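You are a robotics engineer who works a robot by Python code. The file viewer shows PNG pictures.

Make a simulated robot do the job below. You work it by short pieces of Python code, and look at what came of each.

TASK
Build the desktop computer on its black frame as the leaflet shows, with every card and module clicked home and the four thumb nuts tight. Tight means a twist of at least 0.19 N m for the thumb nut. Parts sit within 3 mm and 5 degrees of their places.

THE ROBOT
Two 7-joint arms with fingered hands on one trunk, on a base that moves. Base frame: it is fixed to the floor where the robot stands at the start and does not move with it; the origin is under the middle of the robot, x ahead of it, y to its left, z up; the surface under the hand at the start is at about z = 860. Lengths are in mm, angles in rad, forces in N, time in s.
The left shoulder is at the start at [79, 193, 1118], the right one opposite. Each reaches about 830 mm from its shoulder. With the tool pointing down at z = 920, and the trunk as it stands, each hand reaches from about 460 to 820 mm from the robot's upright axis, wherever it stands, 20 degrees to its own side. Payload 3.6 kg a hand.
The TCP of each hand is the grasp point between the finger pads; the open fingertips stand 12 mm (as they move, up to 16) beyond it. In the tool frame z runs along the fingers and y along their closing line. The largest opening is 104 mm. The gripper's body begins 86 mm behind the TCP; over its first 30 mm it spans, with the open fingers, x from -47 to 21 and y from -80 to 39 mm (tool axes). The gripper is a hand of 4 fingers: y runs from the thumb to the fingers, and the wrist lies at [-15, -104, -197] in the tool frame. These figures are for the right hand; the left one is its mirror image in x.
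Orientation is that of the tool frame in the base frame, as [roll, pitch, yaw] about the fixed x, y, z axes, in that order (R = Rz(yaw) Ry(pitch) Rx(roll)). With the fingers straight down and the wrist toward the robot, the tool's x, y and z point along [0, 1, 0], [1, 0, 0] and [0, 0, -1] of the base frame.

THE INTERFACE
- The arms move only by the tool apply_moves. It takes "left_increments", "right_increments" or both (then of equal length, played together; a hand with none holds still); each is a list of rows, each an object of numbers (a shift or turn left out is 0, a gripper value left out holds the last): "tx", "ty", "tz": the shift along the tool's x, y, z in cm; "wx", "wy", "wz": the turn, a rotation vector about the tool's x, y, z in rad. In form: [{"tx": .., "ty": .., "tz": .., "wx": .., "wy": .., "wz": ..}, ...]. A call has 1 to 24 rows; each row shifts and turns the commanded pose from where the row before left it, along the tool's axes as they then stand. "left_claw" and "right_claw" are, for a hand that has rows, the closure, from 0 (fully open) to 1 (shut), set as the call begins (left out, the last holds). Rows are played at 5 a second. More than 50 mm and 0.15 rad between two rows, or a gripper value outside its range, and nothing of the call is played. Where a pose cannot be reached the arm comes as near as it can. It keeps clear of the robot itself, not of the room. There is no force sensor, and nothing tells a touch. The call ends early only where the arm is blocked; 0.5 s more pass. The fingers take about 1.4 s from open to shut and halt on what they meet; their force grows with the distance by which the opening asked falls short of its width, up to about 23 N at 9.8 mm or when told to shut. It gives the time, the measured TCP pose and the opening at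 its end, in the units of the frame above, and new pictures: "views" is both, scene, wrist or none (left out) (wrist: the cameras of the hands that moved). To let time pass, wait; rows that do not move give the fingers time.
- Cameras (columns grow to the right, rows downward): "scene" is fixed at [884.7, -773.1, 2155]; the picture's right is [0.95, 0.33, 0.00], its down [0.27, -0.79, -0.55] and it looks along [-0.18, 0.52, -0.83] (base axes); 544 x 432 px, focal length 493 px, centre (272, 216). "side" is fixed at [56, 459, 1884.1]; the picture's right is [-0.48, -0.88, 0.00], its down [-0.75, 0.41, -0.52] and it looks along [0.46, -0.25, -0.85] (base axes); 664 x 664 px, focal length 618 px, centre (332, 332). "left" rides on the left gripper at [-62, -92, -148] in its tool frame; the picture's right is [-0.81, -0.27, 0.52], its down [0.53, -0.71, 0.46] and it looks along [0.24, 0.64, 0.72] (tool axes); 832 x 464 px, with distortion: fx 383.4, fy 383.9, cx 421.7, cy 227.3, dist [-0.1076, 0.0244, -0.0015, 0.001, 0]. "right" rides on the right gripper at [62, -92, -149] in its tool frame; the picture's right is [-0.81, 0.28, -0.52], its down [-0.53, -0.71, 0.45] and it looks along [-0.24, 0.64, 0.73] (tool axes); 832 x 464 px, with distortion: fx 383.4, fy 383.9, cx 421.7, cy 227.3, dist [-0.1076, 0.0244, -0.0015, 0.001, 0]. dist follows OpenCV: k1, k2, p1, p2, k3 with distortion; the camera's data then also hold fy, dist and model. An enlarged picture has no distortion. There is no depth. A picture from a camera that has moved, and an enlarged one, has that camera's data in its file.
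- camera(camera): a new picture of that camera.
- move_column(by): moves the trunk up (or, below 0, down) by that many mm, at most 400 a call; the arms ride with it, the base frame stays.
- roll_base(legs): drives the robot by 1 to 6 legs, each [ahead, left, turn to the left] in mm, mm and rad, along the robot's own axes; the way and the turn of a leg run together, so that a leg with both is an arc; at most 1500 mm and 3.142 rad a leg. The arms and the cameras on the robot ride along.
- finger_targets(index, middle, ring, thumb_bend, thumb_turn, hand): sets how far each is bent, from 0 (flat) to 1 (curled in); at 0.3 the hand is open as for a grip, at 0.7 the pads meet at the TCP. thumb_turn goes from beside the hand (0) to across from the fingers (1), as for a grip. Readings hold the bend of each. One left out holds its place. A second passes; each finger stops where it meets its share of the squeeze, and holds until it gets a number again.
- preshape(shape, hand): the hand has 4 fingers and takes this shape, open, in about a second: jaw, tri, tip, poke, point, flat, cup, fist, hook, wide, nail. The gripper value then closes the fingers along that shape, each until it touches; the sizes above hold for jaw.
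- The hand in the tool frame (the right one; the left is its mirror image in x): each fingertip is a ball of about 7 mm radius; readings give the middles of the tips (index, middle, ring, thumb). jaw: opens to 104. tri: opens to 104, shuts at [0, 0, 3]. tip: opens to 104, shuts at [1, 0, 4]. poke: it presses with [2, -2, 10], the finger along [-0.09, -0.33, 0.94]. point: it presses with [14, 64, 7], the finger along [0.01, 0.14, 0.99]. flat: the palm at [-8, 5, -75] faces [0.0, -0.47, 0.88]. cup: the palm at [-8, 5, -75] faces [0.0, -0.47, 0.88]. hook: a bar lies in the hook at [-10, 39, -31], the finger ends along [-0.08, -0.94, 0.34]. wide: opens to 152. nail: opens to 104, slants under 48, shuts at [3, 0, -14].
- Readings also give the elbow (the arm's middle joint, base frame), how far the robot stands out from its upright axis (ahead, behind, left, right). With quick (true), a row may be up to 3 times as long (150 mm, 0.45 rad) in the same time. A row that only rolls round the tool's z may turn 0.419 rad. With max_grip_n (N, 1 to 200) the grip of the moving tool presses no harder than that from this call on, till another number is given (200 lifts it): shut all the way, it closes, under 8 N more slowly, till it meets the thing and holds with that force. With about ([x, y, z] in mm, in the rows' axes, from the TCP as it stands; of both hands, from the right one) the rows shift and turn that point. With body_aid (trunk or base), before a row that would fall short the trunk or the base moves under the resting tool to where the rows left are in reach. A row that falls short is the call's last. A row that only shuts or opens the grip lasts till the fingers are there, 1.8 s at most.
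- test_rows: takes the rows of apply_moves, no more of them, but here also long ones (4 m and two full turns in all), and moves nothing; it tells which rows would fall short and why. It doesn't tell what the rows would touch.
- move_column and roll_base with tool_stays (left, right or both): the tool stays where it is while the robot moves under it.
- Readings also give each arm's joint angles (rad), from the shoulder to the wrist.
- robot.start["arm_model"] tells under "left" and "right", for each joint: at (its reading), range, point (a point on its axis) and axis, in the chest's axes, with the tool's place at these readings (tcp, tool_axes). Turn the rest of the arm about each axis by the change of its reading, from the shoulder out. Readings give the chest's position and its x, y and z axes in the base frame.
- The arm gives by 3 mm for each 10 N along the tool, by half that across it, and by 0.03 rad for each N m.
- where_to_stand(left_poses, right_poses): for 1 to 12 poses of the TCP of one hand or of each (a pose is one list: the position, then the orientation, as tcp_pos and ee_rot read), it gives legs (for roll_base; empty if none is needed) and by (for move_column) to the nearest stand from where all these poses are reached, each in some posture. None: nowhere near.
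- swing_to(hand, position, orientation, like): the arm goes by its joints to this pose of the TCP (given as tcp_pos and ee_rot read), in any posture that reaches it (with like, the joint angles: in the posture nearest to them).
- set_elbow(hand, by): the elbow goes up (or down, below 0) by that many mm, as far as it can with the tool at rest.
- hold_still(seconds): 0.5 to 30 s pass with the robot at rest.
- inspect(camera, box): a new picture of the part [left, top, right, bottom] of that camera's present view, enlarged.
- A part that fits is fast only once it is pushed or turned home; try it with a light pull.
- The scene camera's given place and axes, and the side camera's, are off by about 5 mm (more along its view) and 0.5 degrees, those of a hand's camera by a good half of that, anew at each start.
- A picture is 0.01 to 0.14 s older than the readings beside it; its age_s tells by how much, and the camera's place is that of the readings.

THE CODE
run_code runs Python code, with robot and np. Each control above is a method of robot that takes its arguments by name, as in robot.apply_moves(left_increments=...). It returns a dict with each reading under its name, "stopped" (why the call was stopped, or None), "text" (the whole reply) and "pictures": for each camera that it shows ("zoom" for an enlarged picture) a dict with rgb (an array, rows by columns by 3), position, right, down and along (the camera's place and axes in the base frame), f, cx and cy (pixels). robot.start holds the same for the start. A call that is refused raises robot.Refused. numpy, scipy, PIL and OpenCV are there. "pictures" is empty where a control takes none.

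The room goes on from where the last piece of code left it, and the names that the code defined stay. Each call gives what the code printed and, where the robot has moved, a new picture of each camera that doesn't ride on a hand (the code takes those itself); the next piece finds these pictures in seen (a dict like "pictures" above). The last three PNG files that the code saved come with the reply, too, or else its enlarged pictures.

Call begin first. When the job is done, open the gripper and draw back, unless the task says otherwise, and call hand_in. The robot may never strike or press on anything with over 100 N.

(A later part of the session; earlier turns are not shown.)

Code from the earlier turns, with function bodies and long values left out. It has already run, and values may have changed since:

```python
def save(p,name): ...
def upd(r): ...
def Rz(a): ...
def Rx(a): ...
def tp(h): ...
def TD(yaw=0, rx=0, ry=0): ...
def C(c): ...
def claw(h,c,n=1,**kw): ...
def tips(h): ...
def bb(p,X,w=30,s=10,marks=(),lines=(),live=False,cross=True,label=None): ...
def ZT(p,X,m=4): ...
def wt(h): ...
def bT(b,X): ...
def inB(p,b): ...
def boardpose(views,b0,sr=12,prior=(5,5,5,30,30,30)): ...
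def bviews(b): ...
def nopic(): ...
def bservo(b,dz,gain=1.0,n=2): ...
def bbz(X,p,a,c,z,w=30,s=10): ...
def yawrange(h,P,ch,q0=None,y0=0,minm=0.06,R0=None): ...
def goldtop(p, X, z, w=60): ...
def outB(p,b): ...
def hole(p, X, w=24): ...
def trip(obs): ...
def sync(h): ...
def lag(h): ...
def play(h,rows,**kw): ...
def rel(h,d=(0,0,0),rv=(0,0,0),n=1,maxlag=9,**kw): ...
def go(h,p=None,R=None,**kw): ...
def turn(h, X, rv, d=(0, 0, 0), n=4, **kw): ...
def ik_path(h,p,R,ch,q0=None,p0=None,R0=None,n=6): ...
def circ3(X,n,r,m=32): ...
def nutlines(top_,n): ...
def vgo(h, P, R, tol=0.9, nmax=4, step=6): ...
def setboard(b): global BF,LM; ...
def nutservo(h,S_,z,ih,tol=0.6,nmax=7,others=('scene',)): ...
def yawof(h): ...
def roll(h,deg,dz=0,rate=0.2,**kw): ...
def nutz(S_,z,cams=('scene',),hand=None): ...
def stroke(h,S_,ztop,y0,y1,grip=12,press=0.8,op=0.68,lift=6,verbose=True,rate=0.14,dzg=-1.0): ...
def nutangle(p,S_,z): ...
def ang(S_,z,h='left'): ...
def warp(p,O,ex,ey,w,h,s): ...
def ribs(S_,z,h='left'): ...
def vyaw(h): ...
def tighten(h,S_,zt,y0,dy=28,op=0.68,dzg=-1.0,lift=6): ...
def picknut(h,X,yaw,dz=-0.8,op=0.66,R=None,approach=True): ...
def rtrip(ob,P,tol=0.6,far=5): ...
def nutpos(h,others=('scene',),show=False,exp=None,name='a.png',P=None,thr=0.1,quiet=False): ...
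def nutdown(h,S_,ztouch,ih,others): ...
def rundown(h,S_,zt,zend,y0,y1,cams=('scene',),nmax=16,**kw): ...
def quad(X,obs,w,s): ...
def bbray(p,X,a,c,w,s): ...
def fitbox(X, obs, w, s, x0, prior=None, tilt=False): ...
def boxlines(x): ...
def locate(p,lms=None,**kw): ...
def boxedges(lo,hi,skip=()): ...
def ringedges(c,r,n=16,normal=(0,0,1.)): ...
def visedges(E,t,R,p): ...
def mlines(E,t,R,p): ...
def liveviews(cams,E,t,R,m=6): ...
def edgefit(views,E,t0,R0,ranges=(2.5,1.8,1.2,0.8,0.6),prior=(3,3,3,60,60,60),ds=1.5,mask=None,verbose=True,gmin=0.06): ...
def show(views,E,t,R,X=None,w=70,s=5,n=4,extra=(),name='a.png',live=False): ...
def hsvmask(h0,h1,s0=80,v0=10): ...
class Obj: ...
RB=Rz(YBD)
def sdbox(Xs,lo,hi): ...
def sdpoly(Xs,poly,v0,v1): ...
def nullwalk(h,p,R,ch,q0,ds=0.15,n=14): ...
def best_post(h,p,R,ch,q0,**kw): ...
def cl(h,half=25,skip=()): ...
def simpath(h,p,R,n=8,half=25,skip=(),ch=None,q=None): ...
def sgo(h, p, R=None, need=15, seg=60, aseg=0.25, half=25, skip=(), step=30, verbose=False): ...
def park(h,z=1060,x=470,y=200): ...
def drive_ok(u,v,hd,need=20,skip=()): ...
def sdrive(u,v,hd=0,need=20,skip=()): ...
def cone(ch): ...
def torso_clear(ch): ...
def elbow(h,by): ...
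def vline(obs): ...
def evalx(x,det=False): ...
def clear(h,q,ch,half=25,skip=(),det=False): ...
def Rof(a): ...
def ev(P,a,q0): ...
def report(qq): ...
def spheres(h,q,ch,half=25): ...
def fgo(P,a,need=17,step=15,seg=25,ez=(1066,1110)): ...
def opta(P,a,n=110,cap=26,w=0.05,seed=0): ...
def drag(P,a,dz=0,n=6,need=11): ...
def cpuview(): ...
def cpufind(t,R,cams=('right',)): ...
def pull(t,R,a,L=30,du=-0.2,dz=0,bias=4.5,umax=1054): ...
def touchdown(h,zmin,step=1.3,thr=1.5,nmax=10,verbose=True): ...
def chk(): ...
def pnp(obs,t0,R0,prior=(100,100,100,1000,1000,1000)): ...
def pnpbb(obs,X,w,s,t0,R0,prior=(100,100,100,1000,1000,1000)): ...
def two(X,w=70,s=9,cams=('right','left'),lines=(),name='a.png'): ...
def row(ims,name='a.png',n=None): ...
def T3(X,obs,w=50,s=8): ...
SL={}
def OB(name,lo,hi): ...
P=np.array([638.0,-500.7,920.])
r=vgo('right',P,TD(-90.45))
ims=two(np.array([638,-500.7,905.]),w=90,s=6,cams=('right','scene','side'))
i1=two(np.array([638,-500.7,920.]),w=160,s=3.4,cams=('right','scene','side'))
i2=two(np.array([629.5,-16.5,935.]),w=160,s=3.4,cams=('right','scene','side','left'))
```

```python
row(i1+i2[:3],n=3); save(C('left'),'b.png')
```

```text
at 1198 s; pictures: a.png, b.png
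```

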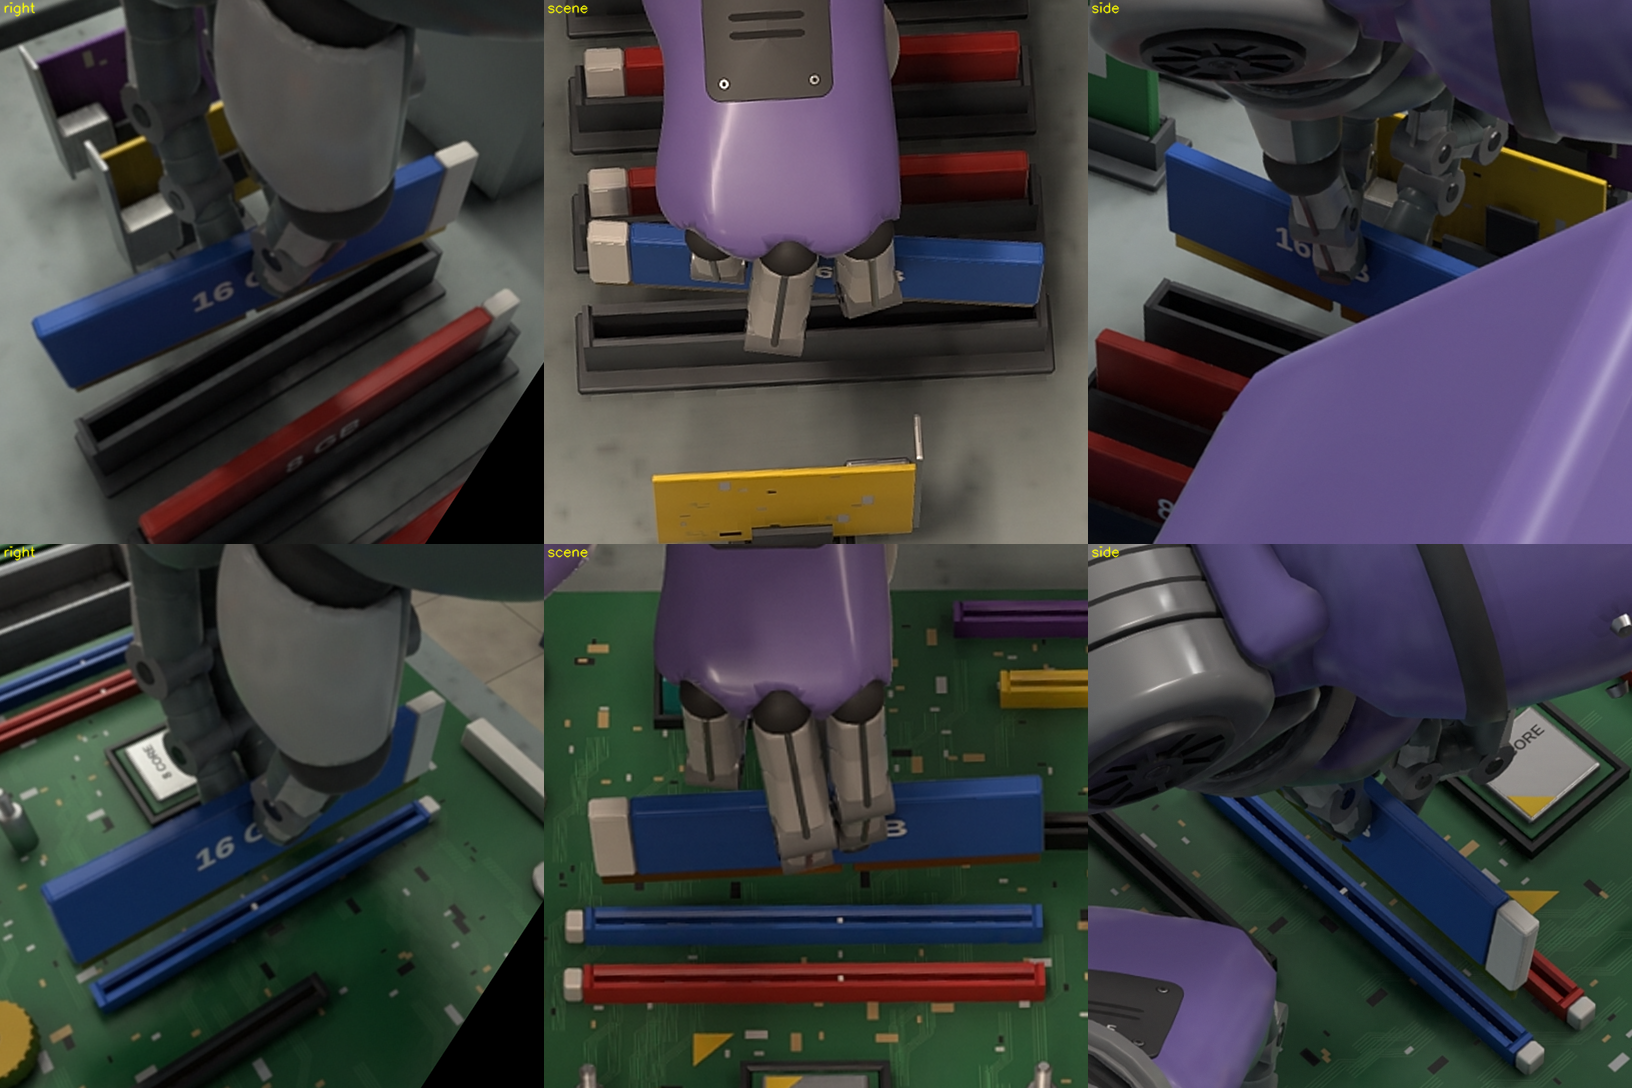

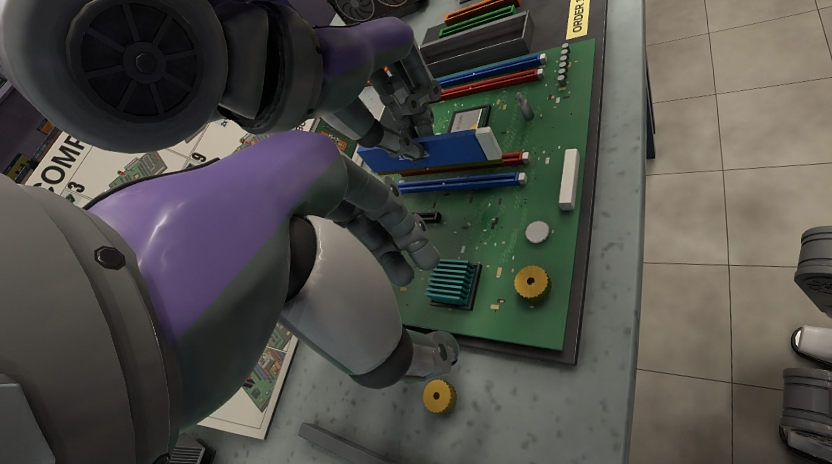

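```python
ERB=boxedges((-66.5,-3.5,-29),(66.5,3.5,0))
orr=Obj('right',ERB,np.array([628.,-17,950.]),Rz(np.radians(2.5)),['right','left','scene','side'],prior=(3,3,3,30,30,30),ranges=(4,3,2,1.2,0.8,0.6))
orr.grab(); orr.look(); orr.look()
robot.hold_still(seconds=2) ; r=None
orr.look(); print(tips('right'))
orr.show(dz=-15,w=160,sc=5,n=2)
```

```text
obj [629.29 -19.25 947.89] rpy [ 7.16 -2.46  0.4 ] inl 620 slip [ 1.3 -2.2 -2.1] lag [0. 0. 0.]
obj [629.3  -19.53 947.74] rpy [ 7.76 -2.74  0.59] inl 654 slip [ 0.  -0.3 -0.2] lag [0. 0. 0.]
obj [627.08 -19.64 948.27] rpy [ 5.85 -3.73 -1.09] inl 489 slip [-2.6  0.9  0.4] lag [0. 0. 0.]
[[  9.6   8.5   3.8]
 [ -4.3   9.7   4.5]
 [-24.5  -3.6 -65.7]
 [  0.5  -7.6   2.1]]
at 1200 s; pictures: scene, side, a.png
```

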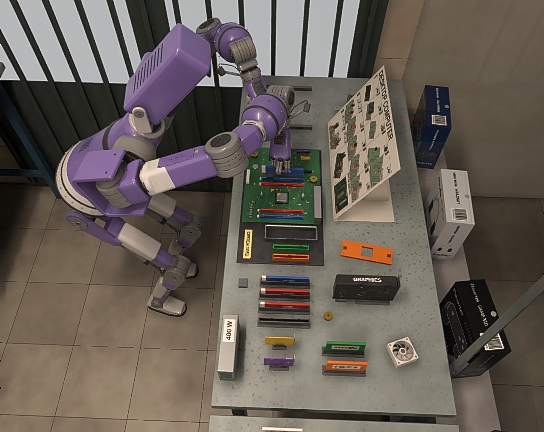

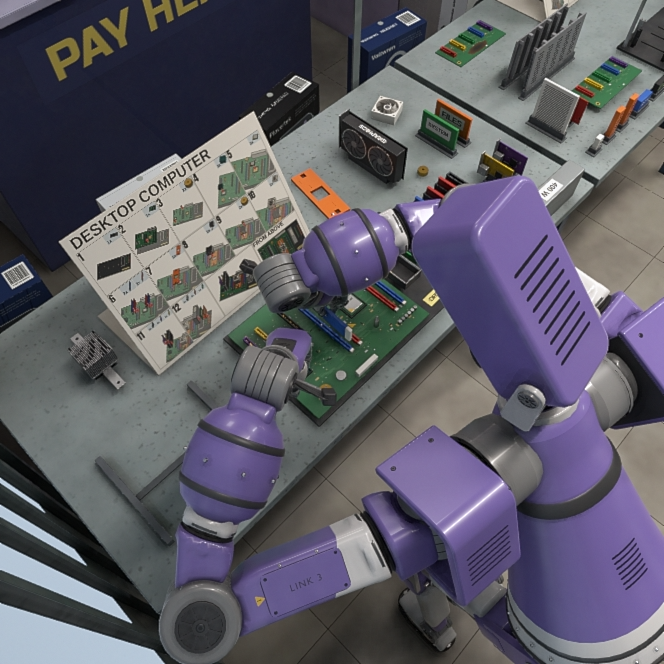

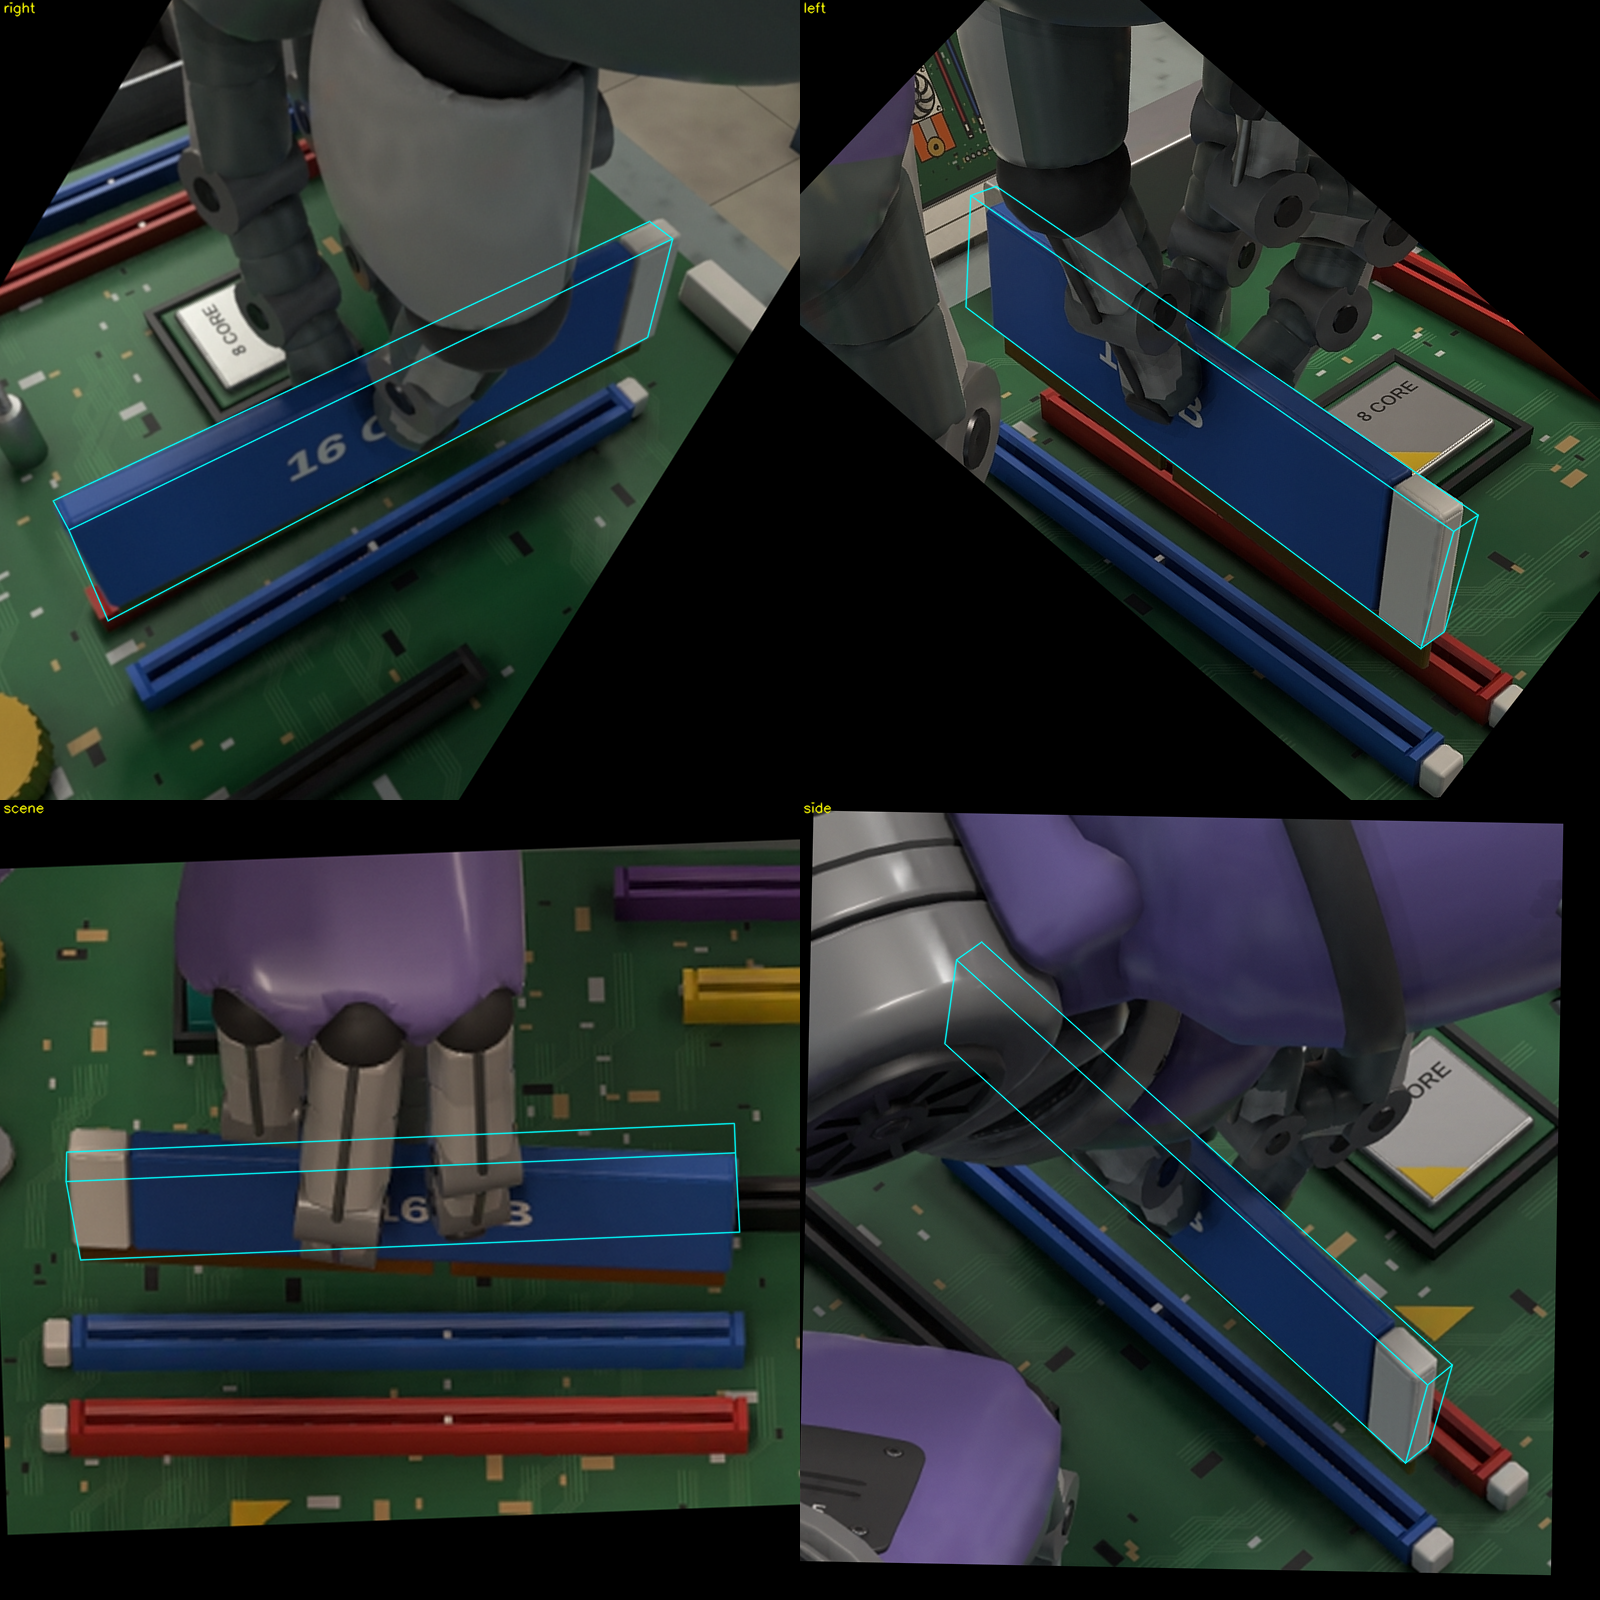

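```python
claw('right',1.0,n=4,max_grip_n=10); print(tips('right'))
ims=[]
for i in range(6):
    ims.append(bb(C('scene'),np.array([629,-18,935.]),160,3.4,live=True,label=str(i)))
    rel('right',(0,0,0),n=1); print(tips('right')[[0,1,3]].ravel())
row(ims,n=3)
```

```text
[[  9.2   8.2   3.3]
 [ -8.1   8.3   5. ]
 [-24.5  -3.6 -65.7]
 [ -0.5  -7.4   3.7]]
[ 8.7  8.9  3.  -8.1  8.3  5.  -0.8 -8.1  3.8]
[ 8.7  8.9  3.  -8.1  8.3  5.  -0.8 -8.1  3.8]
[ 8.7  8.9  3.  -8.1  8.3  5.   0.4 -7.9  3.3]
[ 8.7  8.9  3.  -7.6  9.2  3.7  0.3 -9.9  4.2]
[ 8.7  8.9  3.  -7.6  9.2  3.7  0.3 -9.9  4.2]
[ 8.7  8.9  3.  -7.6  9.2  3.7  0.3 -9.9  4.2]
at 1203 s; pictures: scene, side, a.png
```

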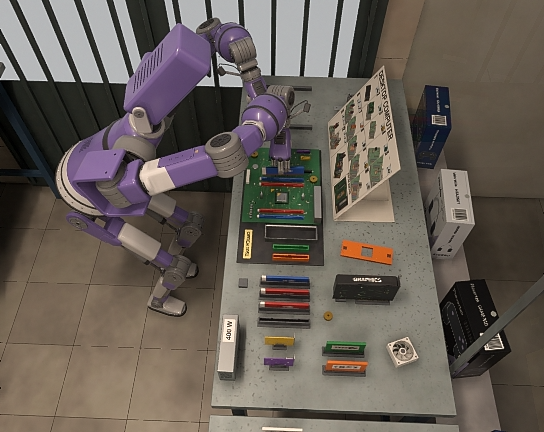

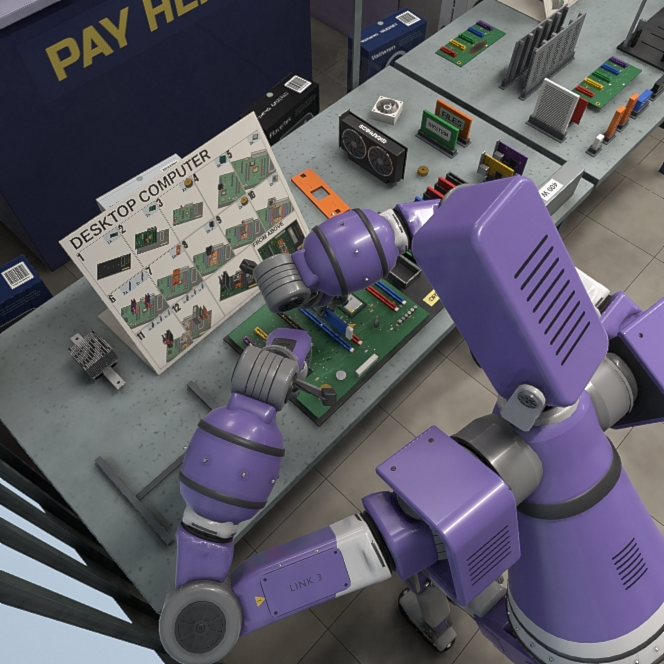

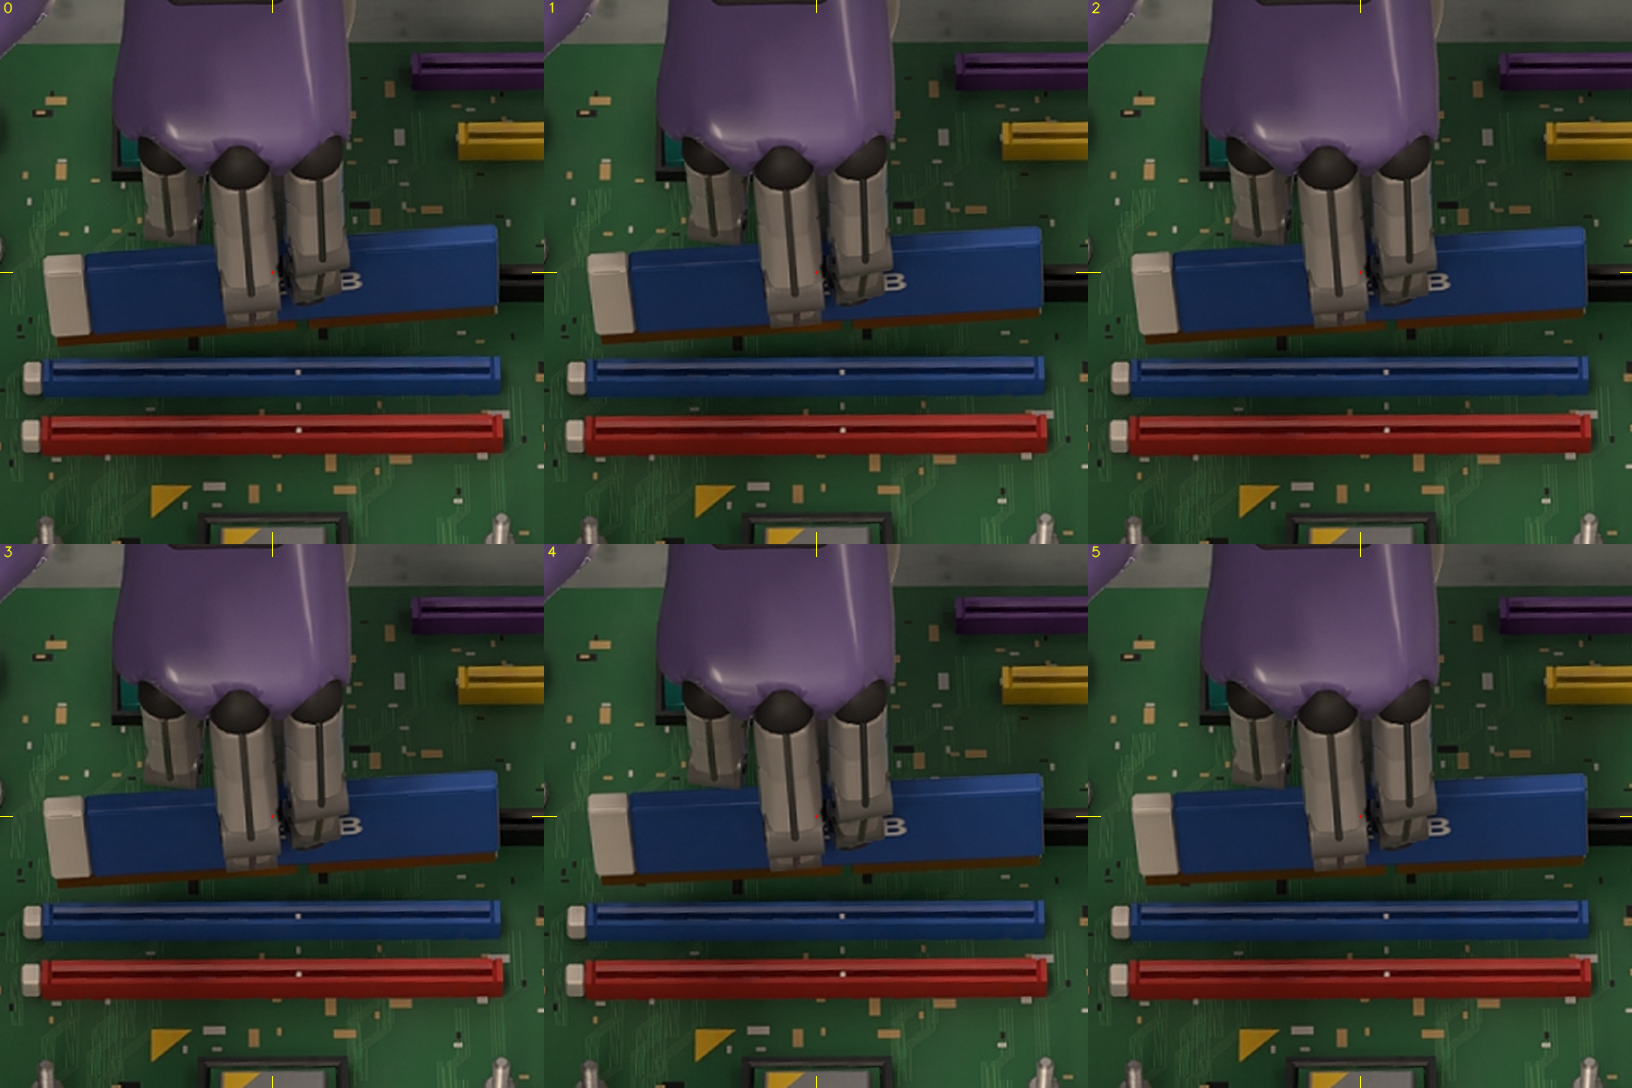

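```python
def wait(s):
    upd(robot.hold_still(seconds=s))
wait(3)
orr.t=np.array([629,-19,948.]); orr.R=Rz(np.radians(1.5))@Rx(np.radians(4)); orr.grab()
orr.look(); orr.look(); wait(2); orr.look(); print(tips('right'))
orr.show(dz=-15,w=160,sc=5,n=2)
```

```text
obj [629.15 -19.39 947.15] rpy [ 1.96 -2.18 -2.05] inl 607 slip [ 0.1 -0.4 -0.9] lag [ 0.2 -0.6  0.1]
obj [629.16 -19.48 947.24] rpy [ 2.29 -2.21 -2.04] inl 623 slip [ 0.  -0.1  0.1] lag [ 0.2 -0.6  0.1]
obj [629.05 -20.1  947.12] rpy [ 5.16 -0.7  -4.3 ] inl 628 slip [-0.1 -0.6 -0.1] lag [ 0.2 -0.6  0.1]
[[  8.4   9.7   3.8]
 [ -7.6   9.2   3.7]
 [-24.5  -3.6 -65.7]
 [  1.1  -8.7   3.2]]
at 1208 s; pictures: scene, side, a.png
```

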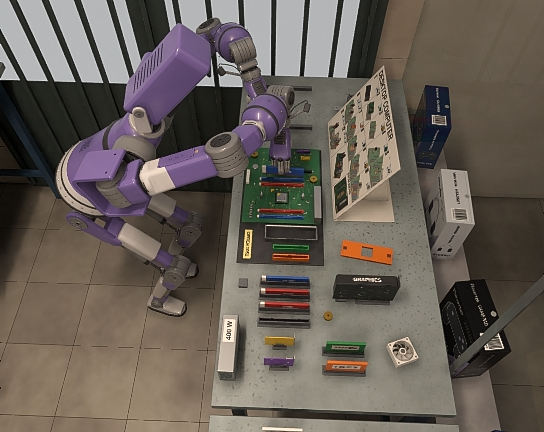

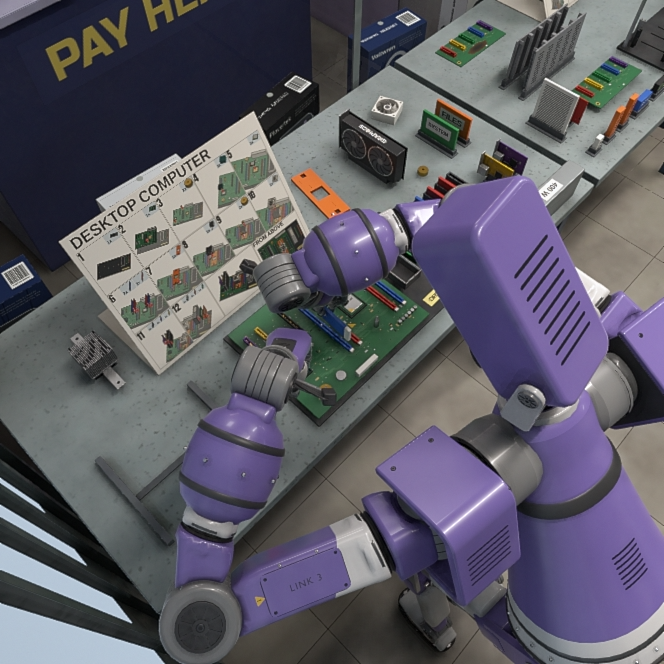

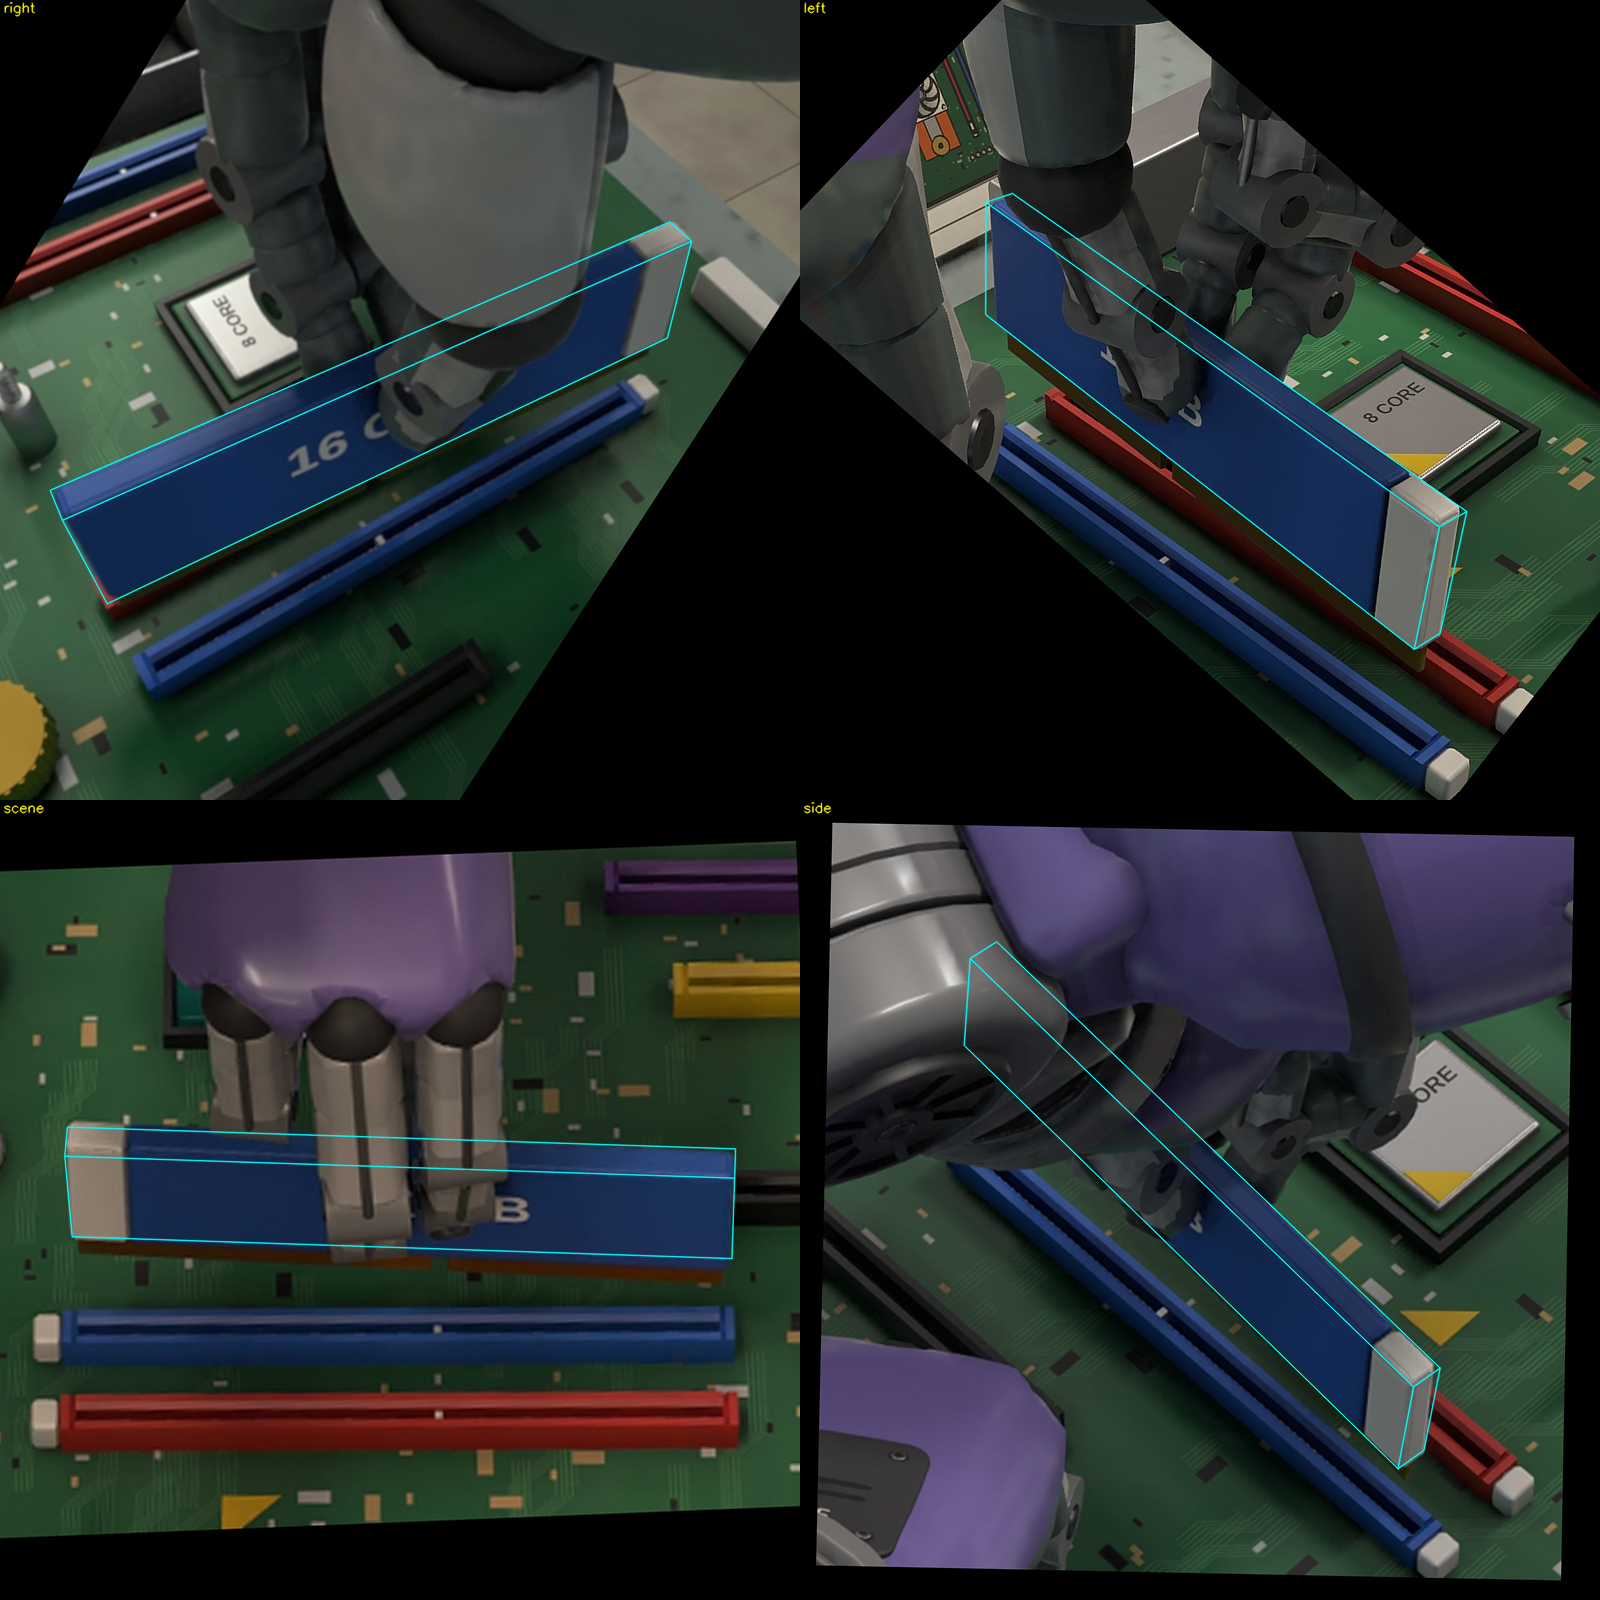

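```python
ERB=boxedges((-66.4,-3.5,-30),(66.4,3.5,0)); orr.E=ERB
for i in range(6):
    wait(1.5); orr.look()
print(tips('right'))
nopic()
```

```text
obj [629.32 -19.71 947.23] rpy [ 2.88 -0.11 -4.65] inl 676 slip [0.3 0.4 0.1] lag [ 0.2 -0.6  0.1]
obj [629.31 -19.66 947.28] rpy [ 2.84  0.02 -4.72] inl 697 slip [-0.  0.  0.] lag [ 0.2 -0.6  0.1]
obj [629.4  -19.48 947.21] rpy [ 2.52 -0.85 -3.02] inl 697 slip [ 0.1  0.2 -0. ] lag [ 0.2 -0.6  0.1]
obj [629.36 -19.48 947.2 ] rpy [ 2.52 -0.87 -3.01] inl 720 slip [-0.  0. -0.] lag [ 0.2 -0.6  0.1]
obj [629.36 -19.46 947.22] rpy [ 2.51 -0.86 -3.01] inl 722 slip [-0.  0.  0.] lag [ 0.2 -0.6  0.1]
obj [629.36 -19.47 947.21] rpy [ 2.52 -0.86 -3.02] inl 716 slip [ 0. -0.  0.] lag [ 0.2 -0.6  0.1]
[[  9.5   8.8   3.9]
 [ -7.6   9.2   3.7]
 [-24.5  -3.6 -65.7]
 [ -0.4  -8.8   2.9]]
at 1217 s; pictures: scene, side
```

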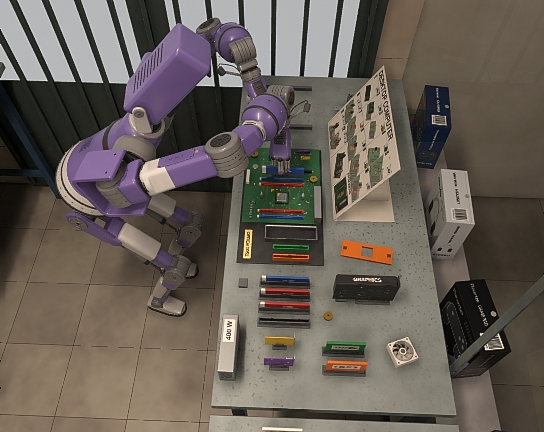

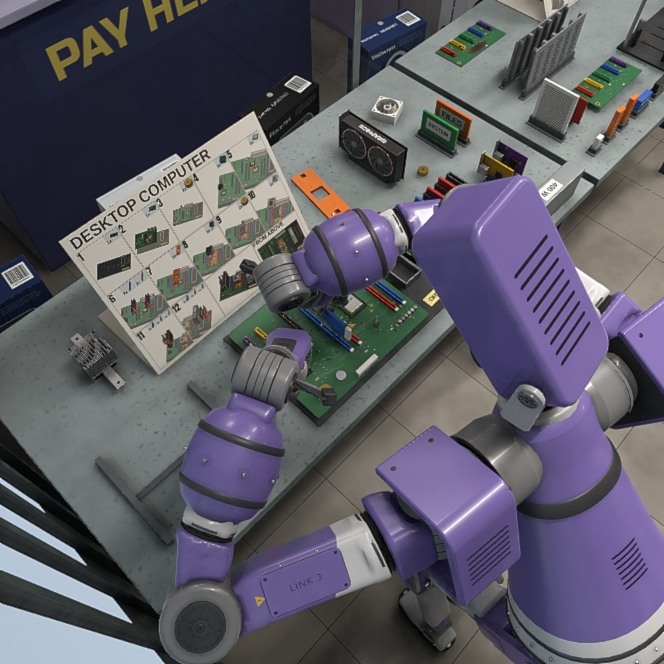

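```python
tgt=np.array([SL['bL'][0],SL['bL'][1],932.])
orr.ranges=(2.5,1.8,1.2,0.8,0.6)
orr.servo(tgt,RB,tol=0.6,atol=0.5,nmax=5)
ETAB=boxedges((-64.5,-0.7,-36),(64.5,0.7,-30))
ims=[]
for dx in (-62,62):
    X=orr.t+orr.R@np.array([dx,0,-38])
    for v in orr.V:
        ims.append(bb(v,X,40,10,lines=mlines(ERB+ETAB,orr.t,orr.R,v),live=True,cross=False,label=v['cam']))
row(ims,n=4)
```

```text
obj [629.28 -16.57 933.49] rpy [-0.22  0.03 -0.93] inl 642 slip [-0.1  0.1  0.2] lag [ 0.6 -1.6  1.7]
obj [630.13 -16.53 933.29] rpy [-0.32 -0.03 -0.77] inl 661 slip [-0.2 -0.   0. ] lag [ 2.6 -1.4  1. ]
obj [629.35 -16.51 931.75] rpy [ 0.03 -0.13 -0.63] inl 627 slip [ 0.1 -0.2 -0.3] lag [ 2.1 -1.6  2.4]
at 1219 s; pictures: scene, side, a.png
```

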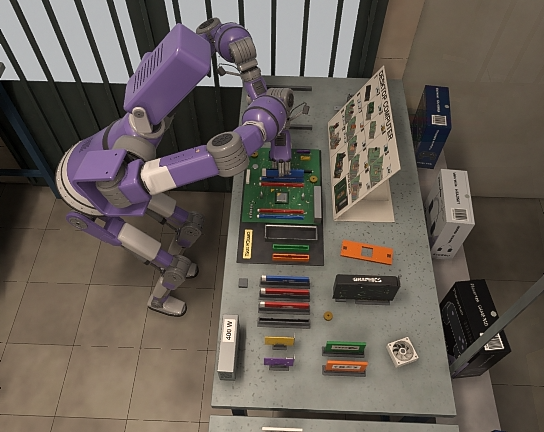

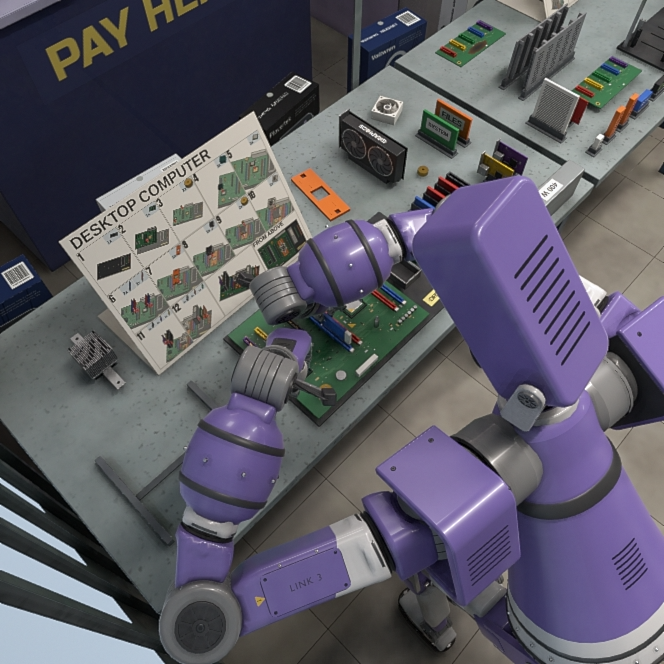

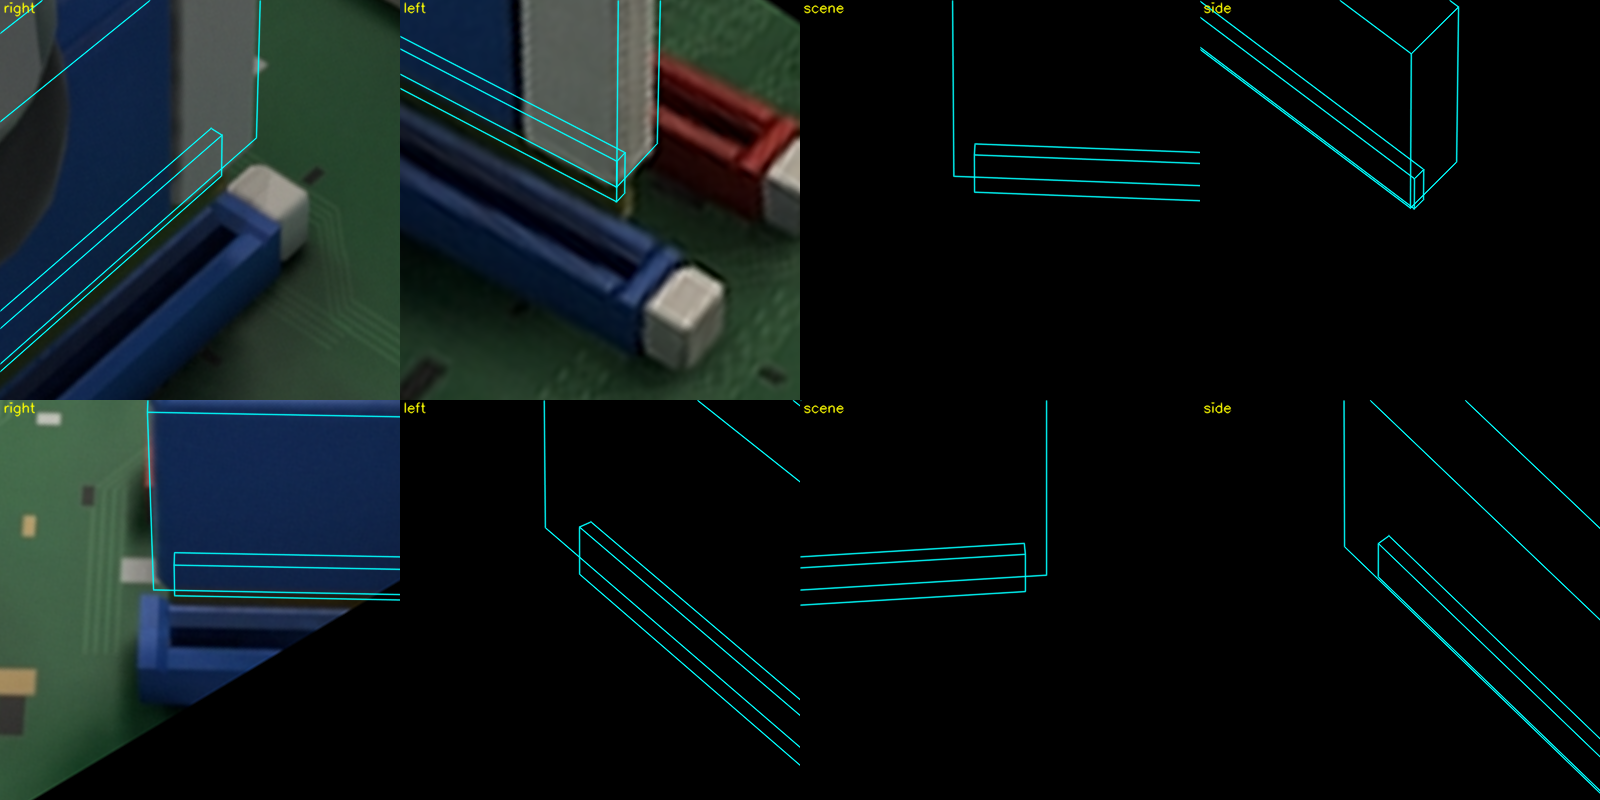

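```python
sync('right')
tgt[2]=927.0
orr.servo(tgt,RB,tol=0.6,atol=0.5,nmax=4)
tgt[2]=921.0
orr.lower(tgt,RB,step=2.0,nmax=4,stoplag=3.0)
def ends(o,L=62,dz=-34,cams=('right','left','scene','side'),w=44,s=9,lines=False):
    ims=[]
    P={c:(locate(C(c)) if c in('left','right') else C(c)) for c in cams}
    for dx in (-L,L):
        X=o.t+o.R@np.array([dx,0,dz])
        for c in cams:
            try: ims.append(bb(P[c],X,w,s,lines=mlines(o.E,o.t,o.R,P[c]) if lines else (),live=True,cross=False,label=c))
            except Exception as e: ims.append(np.zeros((int(w*s),int(w*s),3),np.uint8))
    row(ims,n=len(cams))
ends(orr)
```

```text
obj [628.27 -16.38 927.84] rpy [ 0.01  0.65 -1.65] inl 641 slip [-0.2  0.3  0.3] lag [-2.   0.5  0.4]
obj [629.17 -16.18 926.58] rpy [ 0.35  0.31 -1.23] inl 673 slip [-0.3 -0.  -0.1] lag [-2.2 -0.2 -0.3]
obj [629.48 -16.3  925.42] rpy [ 0.39  0.58 -1.48] inl 662 slip [ 0.2 -0.   0. ] lag [0.9 0.7 1.9]
obj [628.9  -16.19 924.36] rpy [ 0.28 -0.31 -1.46] inl 660 slip [ 0.1 -0.   0.1] lag [ 1.3 -0.5  1.6]
obj [628.82 -16.13 924.32] rpy [ 0.25 -0.38 -1.44] inl 647 slip [-0.1  0.   0.3] lag [ 1.1 -0.4  3.2]
resistance
at 1221 s; pictures: scene, side, a.png
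```

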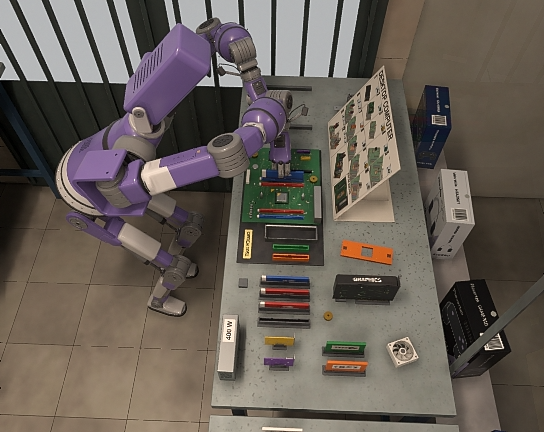

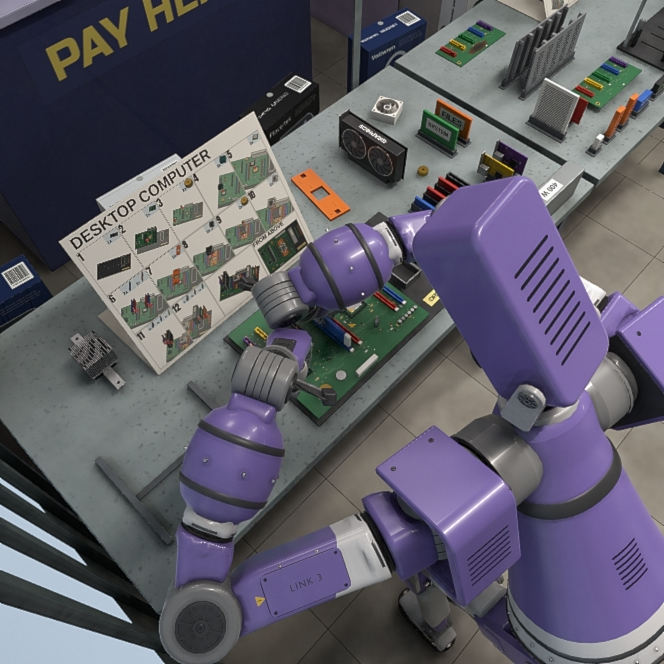

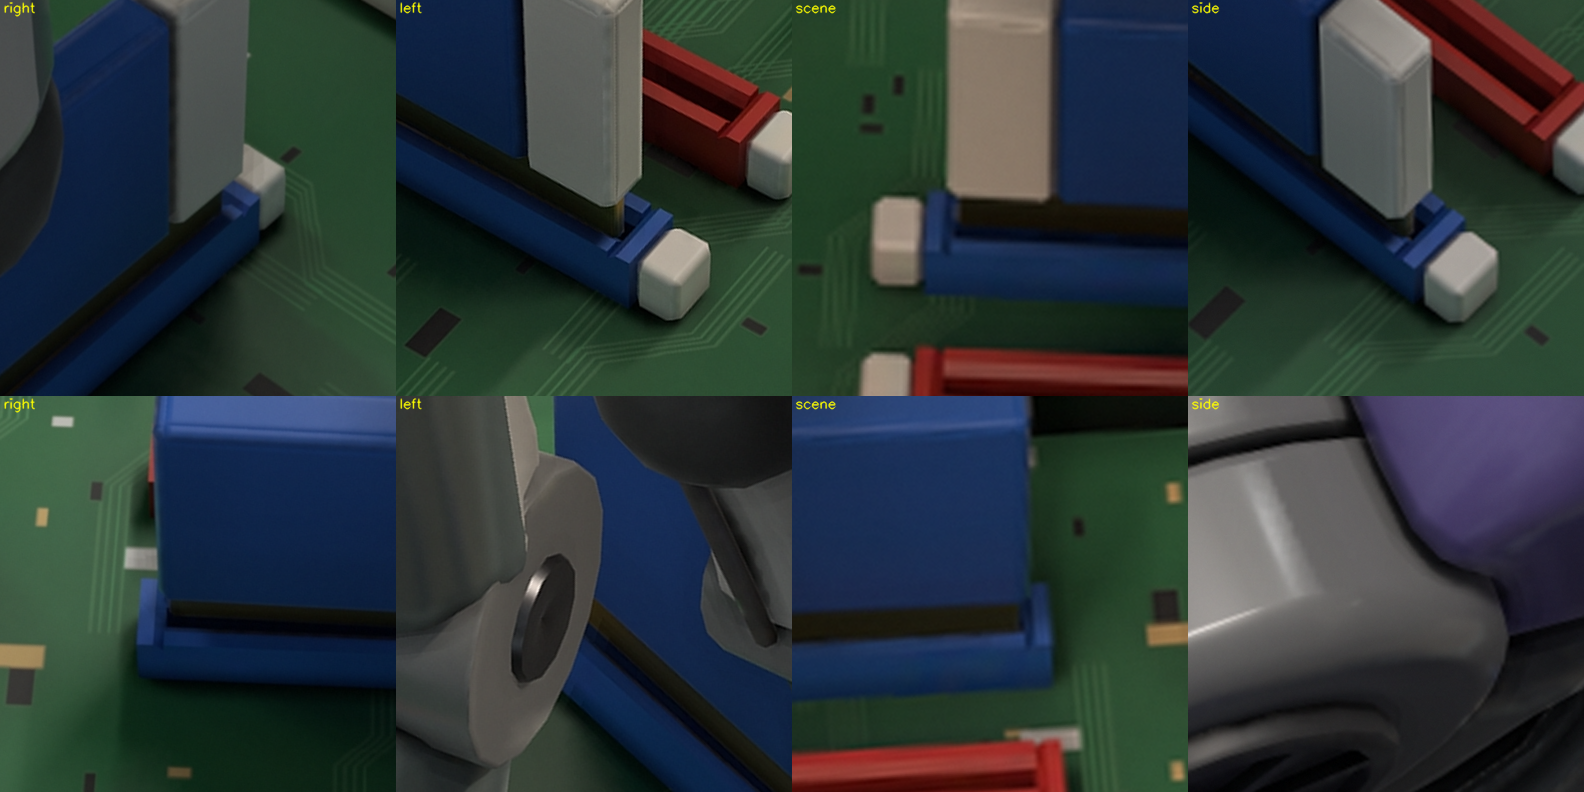

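```python
X=SL['bL']+RB@np.array([7.5,0,2])
row(two(X,w=26,s=16,cams=('right','left','scene','side')))
```

```text
at 1221 s; pictures: a.png
```

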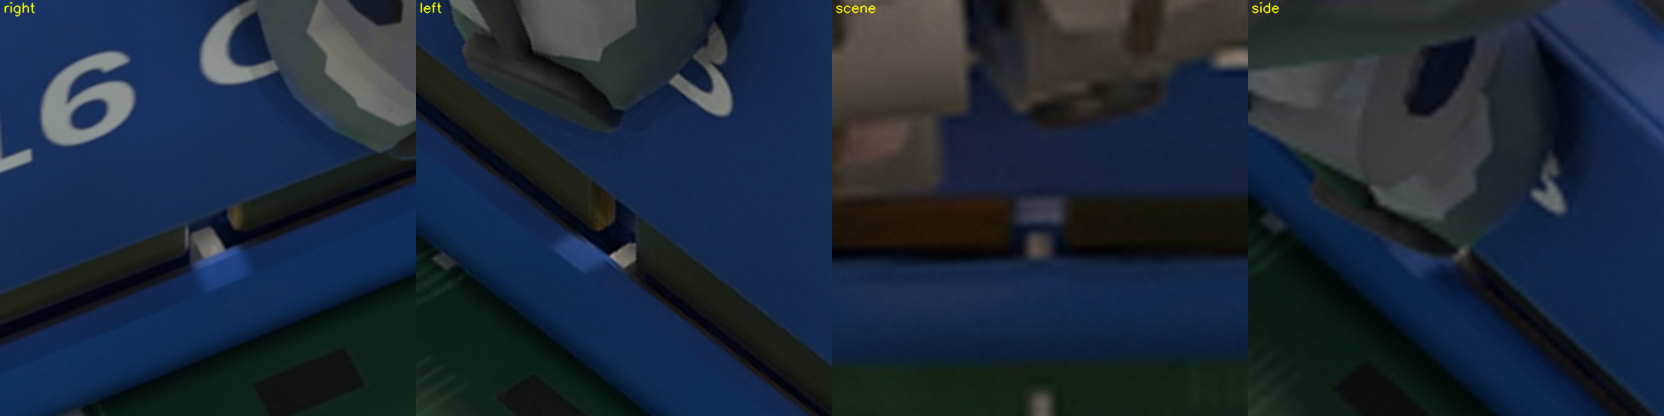

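```python
orr.move(np.array([0.3,-0.5,0]),rv=(0,0,np.radians(0.7)),n=2); orr.look()
orr.move(np.array([0,-0.3,0]),rv=(0,0,np.radians(0.5)),n=2); orr.look()
nopic()
```

```text
obj [628.83 -16.34 924.16] rpy [ 0.63 -0.32 -1.26] inl 648 slip [-0.5  0.1  0.1] lag [-0.3  0.7  2.9]
obj [629.06 -16.83 924.44] rpy [ 1.58  0.01 -1.5 ] inl 689 slip [0.2 0.2 0.2] lag [-1.7  0.4  2.3]
at 1223 s; pictures: scene, side
```

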